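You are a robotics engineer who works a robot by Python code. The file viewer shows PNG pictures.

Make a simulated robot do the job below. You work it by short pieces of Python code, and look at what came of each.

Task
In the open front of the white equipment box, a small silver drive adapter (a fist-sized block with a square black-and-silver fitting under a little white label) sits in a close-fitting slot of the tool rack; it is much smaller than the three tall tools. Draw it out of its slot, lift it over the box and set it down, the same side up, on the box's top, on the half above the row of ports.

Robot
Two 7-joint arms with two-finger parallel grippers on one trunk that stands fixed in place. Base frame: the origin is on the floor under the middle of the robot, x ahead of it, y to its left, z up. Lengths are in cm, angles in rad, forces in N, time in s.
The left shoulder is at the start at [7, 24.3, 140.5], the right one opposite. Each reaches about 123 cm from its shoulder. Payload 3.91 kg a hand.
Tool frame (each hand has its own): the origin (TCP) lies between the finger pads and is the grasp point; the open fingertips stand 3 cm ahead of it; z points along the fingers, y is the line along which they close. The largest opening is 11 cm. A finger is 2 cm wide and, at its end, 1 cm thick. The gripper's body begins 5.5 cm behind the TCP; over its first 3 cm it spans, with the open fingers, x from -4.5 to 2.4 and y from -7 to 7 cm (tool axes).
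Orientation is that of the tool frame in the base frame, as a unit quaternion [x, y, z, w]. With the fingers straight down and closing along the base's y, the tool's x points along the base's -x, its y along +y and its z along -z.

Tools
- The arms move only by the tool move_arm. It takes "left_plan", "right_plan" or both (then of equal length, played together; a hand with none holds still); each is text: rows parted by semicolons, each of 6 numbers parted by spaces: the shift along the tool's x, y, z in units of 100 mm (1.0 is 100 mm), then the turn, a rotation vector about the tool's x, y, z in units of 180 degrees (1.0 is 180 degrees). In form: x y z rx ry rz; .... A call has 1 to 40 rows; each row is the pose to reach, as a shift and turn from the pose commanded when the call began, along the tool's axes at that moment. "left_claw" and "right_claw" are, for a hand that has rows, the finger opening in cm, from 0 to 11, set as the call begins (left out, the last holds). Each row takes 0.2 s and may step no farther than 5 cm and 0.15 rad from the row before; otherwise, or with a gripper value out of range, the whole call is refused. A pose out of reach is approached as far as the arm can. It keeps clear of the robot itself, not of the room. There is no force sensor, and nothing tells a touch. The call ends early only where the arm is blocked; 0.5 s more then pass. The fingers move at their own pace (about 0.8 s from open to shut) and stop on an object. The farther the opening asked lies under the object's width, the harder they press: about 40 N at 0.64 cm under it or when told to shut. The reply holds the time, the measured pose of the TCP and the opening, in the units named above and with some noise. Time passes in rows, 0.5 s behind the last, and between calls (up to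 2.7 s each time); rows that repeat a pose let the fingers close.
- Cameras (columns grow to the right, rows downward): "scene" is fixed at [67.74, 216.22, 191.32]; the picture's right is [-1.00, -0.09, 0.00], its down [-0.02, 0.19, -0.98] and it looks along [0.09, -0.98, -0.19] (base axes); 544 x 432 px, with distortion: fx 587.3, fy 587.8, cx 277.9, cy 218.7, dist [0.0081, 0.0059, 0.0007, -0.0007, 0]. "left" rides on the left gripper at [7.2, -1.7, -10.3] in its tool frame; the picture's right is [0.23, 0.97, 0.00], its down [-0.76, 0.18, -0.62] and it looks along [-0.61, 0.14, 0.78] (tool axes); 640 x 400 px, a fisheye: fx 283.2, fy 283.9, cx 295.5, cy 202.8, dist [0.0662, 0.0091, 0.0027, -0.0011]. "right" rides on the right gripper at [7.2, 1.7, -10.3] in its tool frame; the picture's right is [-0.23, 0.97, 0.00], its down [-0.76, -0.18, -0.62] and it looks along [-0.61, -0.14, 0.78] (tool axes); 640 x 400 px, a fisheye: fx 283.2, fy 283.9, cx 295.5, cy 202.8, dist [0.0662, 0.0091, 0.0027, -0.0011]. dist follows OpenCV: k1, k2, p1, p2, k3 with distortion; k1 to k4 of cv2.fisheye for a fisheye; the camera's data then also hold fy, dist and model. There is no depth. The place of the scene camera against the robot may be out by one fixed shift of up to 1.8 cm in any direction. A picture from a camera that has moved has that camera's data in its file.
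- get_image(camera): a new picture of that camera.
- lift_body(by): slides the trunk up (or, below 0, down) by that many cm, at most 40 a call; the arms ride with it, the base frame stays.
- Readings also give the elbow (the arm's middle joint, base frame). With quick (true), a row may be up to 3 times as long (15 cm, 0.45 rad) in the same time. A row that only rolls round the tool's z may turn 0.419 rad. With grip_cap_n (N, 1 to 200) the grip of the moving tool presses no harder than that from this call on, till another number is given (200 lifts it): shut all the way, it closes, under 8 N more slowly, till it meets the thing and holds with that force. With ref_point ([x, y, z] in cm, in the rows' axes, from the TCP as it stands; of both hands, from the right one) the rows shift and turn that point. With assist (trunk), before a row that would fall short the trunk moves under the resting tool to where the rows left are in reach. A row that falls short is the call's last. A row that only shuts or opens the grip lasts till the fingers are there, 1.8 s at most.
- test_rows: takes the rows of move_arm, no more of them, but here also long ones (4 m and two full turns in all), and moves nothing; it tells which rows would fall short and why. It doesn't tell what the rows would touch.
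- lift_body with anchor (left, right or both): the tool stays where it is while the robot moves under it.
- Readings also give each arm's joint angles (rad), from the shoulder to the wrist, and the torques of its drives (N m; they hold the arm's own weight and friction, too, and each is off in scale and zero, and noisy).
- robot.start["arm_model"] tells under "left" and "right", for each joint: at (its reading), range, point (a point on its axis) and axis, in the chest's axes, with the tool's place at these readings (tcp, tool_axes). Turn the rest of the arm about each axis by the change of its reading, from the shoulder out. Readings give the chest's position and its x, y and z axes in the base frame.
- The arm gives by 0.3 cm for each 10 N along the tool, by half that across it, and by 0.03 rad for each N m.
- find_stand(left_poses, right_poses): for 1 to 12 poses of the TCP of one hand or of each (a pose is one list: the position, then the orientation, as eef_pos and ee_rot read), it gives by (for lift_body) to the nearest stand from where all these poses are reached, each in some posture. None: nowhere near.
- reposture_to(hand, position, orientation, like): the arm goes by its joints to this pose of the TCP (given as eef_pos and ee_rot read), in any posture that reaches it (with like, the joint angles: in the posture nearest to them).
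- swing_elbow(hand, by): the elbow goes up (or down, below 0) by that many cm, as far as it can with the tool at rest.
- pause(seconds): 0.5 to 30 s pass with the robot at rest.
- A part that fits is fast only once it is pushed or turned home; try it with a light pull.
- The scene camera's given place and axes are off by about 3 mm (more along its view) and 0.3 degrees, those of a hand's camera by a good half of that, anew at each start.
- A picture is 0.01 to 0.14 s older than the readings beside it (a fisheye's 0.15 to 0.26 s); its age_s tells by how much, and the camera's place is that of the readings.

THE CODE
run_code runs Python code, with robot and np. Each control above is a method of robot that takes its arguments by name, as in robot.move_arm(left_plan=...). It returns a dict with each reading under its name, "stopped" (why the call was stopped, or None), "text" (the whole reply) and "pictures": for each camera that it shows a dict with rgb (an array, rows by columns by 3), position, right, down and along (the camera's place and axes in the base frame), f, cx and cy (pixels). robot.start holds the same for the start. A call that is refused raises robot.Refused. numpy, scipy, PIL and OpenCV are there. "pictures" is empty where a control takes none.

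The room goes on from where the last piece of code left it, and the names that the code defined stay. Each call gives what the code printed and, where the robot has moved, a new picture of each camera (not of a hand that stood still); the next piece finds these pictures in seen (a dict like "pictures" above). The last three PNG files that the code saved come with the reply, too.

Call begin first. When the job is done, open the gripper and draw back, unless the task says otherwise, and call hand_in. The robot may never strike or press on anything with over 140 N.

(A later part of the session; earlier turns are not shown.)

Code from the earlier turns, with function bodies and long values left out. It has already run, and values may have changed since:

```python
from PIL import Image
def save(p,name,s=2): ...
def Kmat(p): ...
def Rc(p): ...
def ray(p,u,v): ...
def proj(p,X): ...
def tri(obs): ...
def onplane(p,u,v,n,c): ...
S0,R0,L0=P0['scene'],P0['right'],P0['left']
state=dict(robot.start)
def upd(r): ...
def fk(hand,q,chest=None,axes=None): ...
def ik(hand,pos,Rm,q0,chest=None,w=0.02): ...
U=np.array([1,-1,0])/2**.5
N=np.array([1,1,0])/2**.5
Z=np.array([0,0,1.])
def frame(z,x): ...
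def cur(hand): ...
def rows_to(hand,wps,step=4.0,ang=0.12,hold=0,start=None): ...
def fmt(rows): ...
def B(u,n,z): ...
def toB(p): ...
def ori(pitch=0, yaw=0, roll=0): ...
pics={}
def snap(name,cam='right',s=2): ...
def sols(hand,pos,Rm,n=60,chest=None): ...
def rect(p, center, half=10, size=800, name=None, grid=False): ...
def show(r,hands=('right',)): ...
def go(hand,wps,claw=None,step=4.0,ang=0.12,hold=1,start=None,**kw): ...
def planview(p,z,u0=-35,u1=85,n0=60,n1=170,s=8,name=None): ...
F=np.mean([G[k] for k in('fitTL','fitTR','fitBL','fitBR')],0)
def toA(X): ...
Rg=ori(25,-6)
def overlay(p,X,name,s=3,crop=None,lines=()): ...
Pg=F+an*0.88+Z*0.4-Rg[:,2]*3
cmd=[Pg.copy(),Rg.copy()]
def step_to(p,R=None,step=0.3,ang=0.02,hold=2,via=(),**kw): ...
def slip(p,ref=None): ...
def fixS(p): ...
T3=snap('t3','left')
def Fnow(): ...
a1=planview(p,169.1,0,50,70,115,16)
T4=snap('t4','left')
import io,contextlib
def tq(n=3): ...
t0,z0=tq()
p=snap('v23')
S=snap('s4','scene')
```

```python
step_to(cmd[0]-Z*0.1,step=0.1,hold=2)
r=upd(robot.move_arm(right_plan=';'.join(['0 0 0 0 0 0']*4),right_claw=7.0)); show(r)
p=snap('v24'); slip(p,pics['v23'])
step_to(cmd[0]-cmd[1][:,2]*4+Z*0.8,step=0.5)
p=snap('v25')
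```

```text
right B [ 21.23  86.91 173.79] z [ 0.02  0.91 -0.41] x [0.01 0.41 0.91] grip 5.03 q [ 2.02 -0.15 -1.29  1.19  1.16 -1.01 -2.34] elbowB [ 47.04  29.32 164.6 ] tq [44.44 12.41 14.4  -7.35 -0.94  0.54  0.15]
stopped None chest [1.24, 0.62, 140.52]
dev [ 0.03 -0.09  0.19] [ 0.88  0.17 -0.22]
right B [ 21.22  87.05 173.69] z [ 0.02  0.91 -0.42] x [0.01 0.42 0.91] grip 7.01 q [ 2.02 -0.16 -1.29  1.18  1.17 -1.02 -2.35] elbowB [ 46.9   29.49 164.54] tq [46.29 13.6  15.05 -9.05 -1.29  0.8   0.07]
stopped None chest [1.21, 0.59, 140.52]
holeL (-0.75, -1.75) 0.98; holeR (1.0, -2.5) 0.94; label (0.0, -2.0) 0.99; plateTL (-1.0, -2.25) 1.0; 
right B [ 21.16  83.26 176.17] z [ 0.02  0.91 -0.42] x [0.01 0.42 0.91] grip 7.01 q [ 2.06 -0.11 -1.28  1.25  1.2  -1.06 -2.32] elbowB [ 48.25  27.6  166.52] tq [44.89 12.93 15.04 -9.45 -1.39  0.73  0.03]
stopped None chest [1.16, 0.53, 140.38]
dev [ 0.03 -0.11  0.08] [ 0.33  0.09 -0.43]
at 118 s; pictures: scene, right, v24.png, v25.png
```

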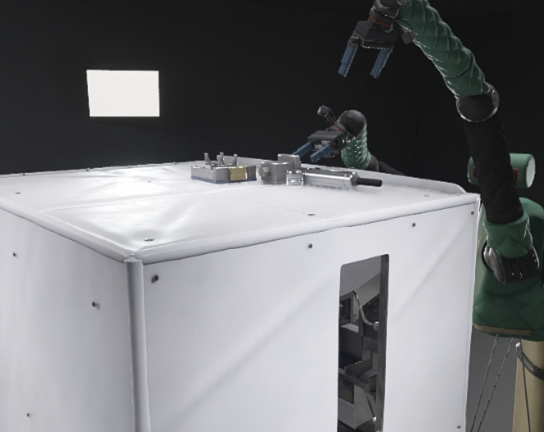

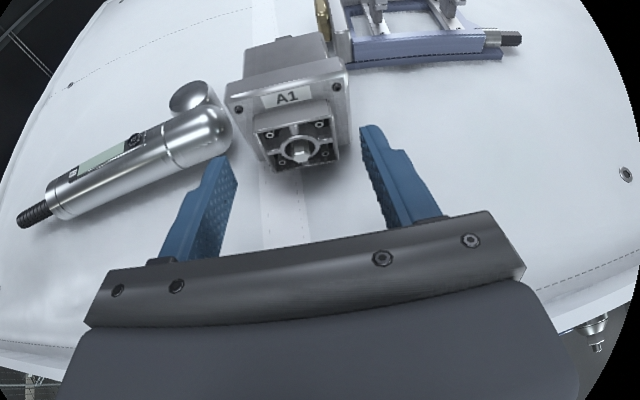

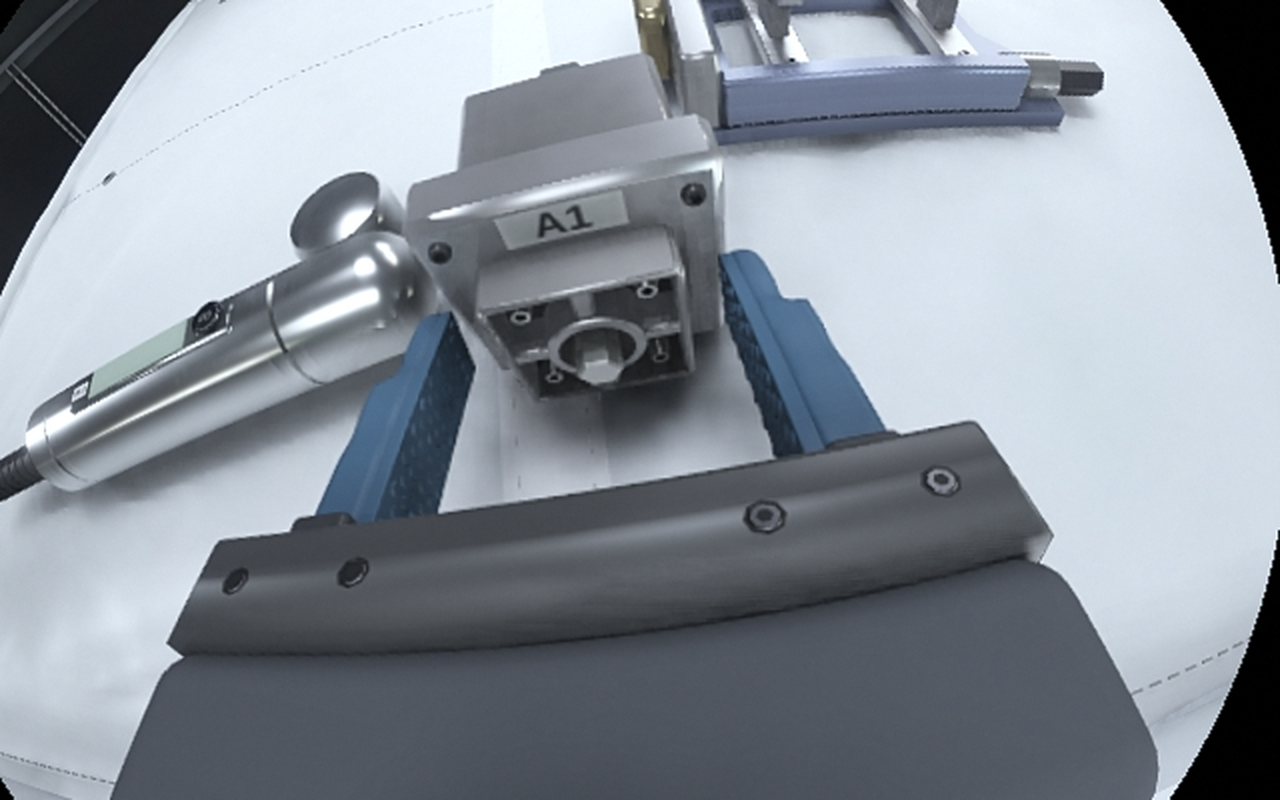

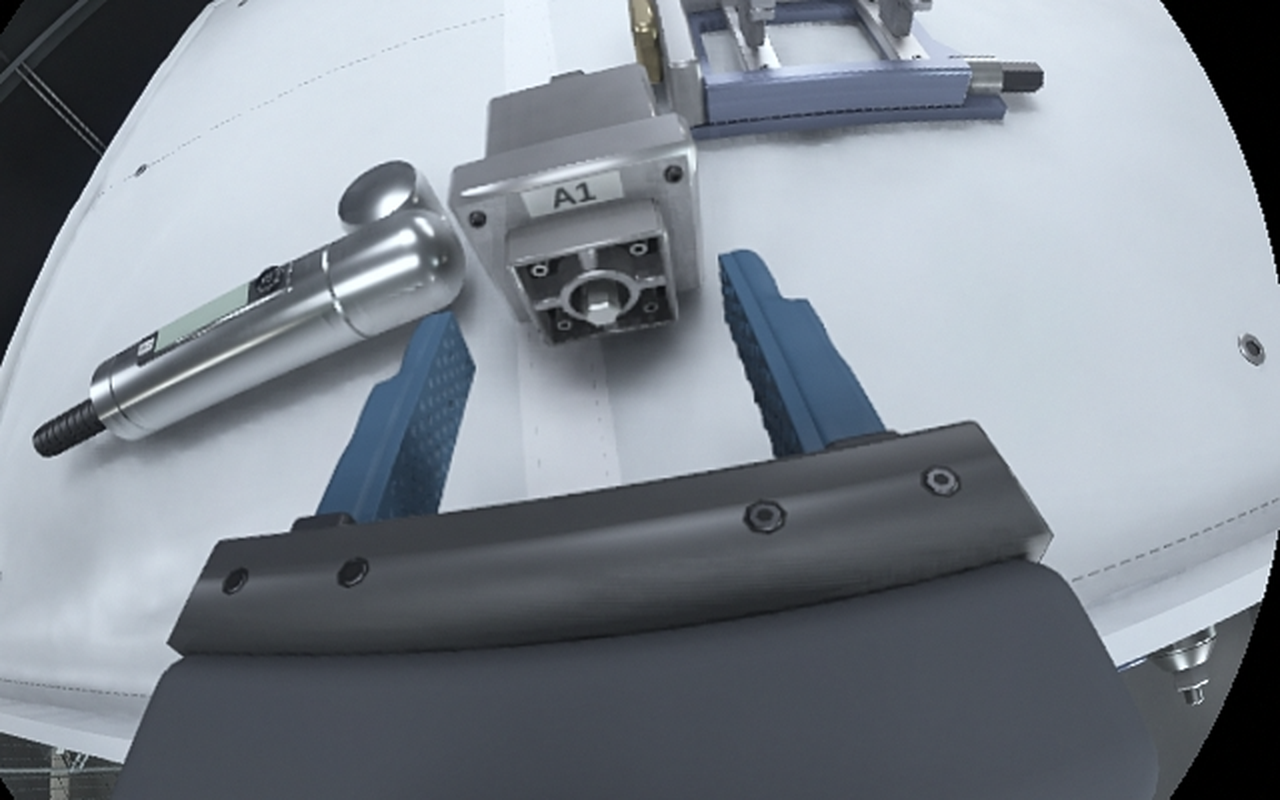

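```python
step_to(B(21,76,186),step=1.5)
p=snap('v26')
step_to(B(24,58,190),step=2.5,claw=11)
upd(robot.pause(seconds=3))
p2=snap('v27'); T5=snap('t5','left'); S=snap('s5','scene')
rect(T5,B(21,94,172),16,800,'side')
rect(p,B(21,94,172),16,800,'front')
Image.fromarray(np.hstack([S0['rgb'][120:220,170:400],S['rgb'][120:220,170:400]])).resize((1610,350),Image.LANCZOS).save('cmp.png')
```

```text
right B [ 20.93  75.99 186.09] z [ 0.02  0.91 -0.42] x [0.01 0.42 0.91] grip 7.01 q [ 2.16 -0.05 -1.19  1.27  1.3  -1.16 -2.36] elbowB [ 49.03  23.55 171.32] tq [ 42.1   14.44  14.01 -10.02  -1.43   0.77   0.12]
stopped None chest [1.15, 0.53, 140.33]
dev [-0.07 -0.01  0.09] [ 0.12  0.09 -0.06]
right B [ 23.83  58.05 189.92] z [ 0.02  0.91 -0.42] x [0.01 0.42 0.91] grip 11.0 q [ 2.21  0.2  -1.09  1.61  1.4  -1.31 -2.26] elbowB [ 56.91  12.22 173.6 ] tq [ 37.23   7.74  13.08 -12.56  -1.56   0.65   0.1 ]
stopped None chest [1.03, 0.38, 140.29]
dev [-0.17  0.05 -0.08] [ 0.2   0.02 -0.23]
at 128 s; pictures: scene, right, side.png, front.png, cmp.png
```

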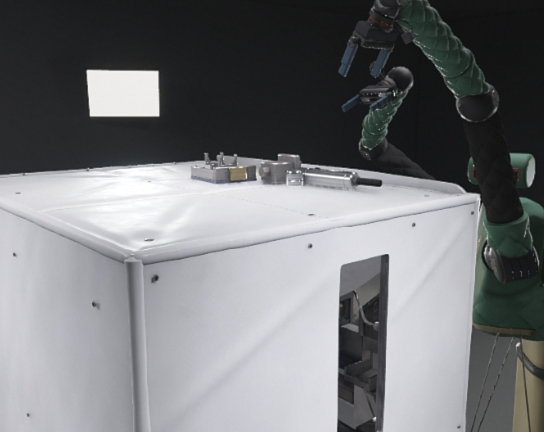

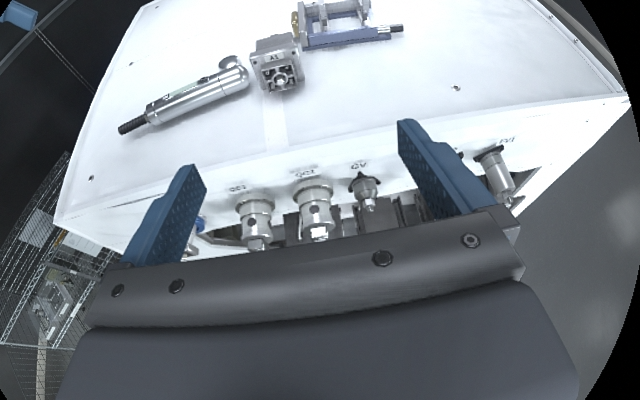

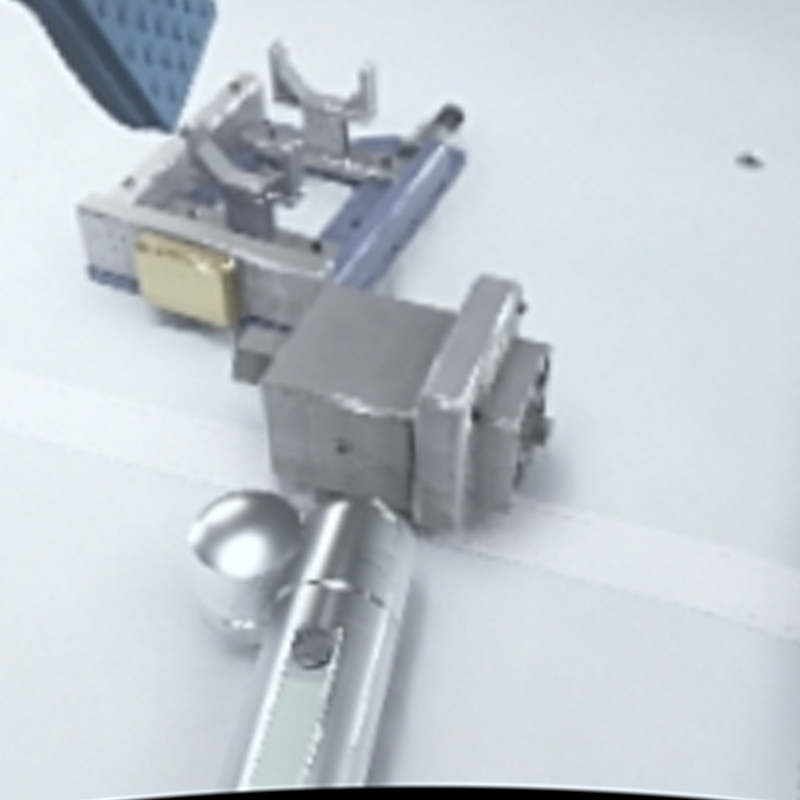

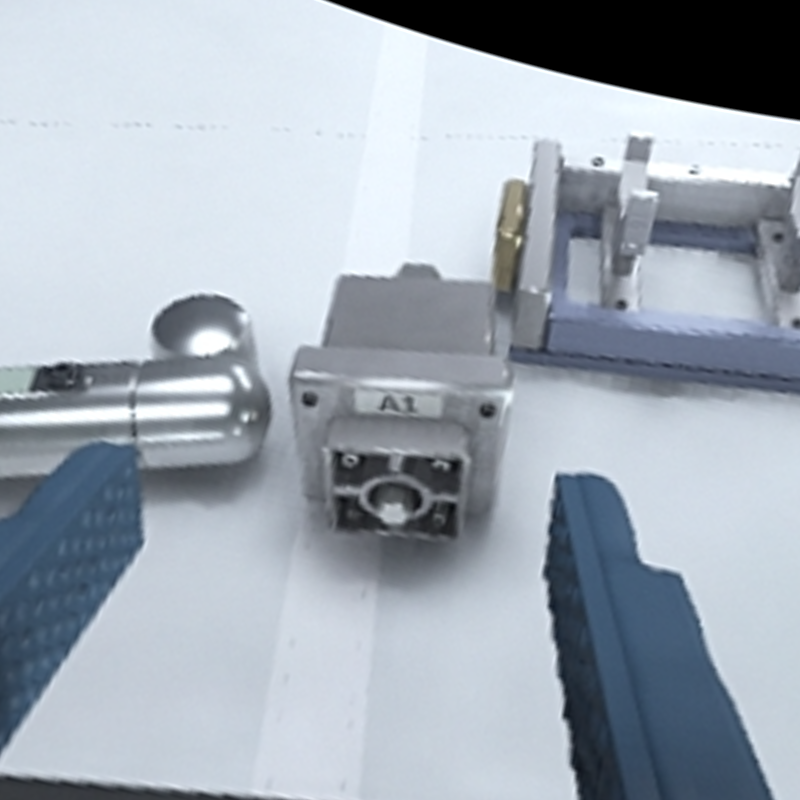

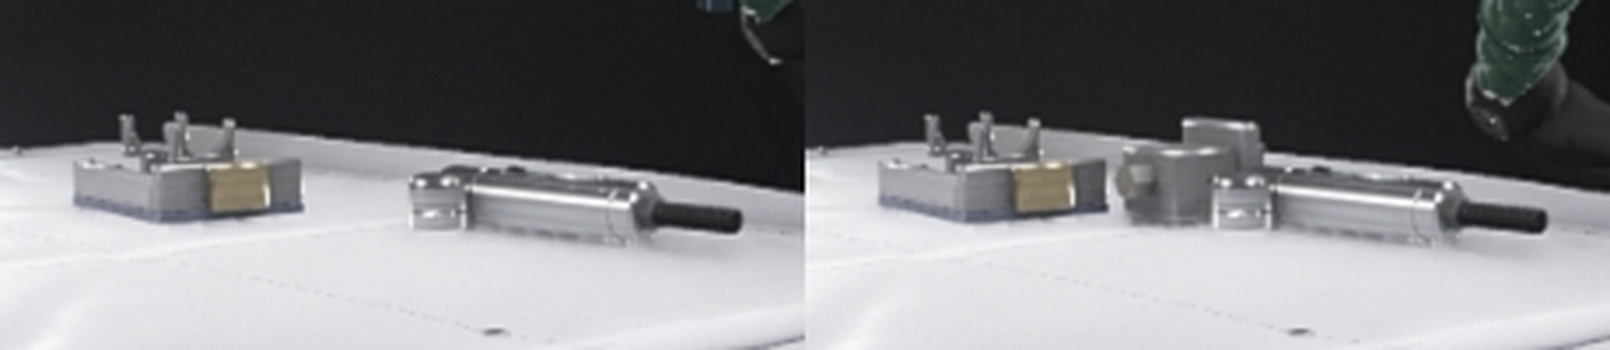

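Request:
hand_in()

```text
Handed in.
```

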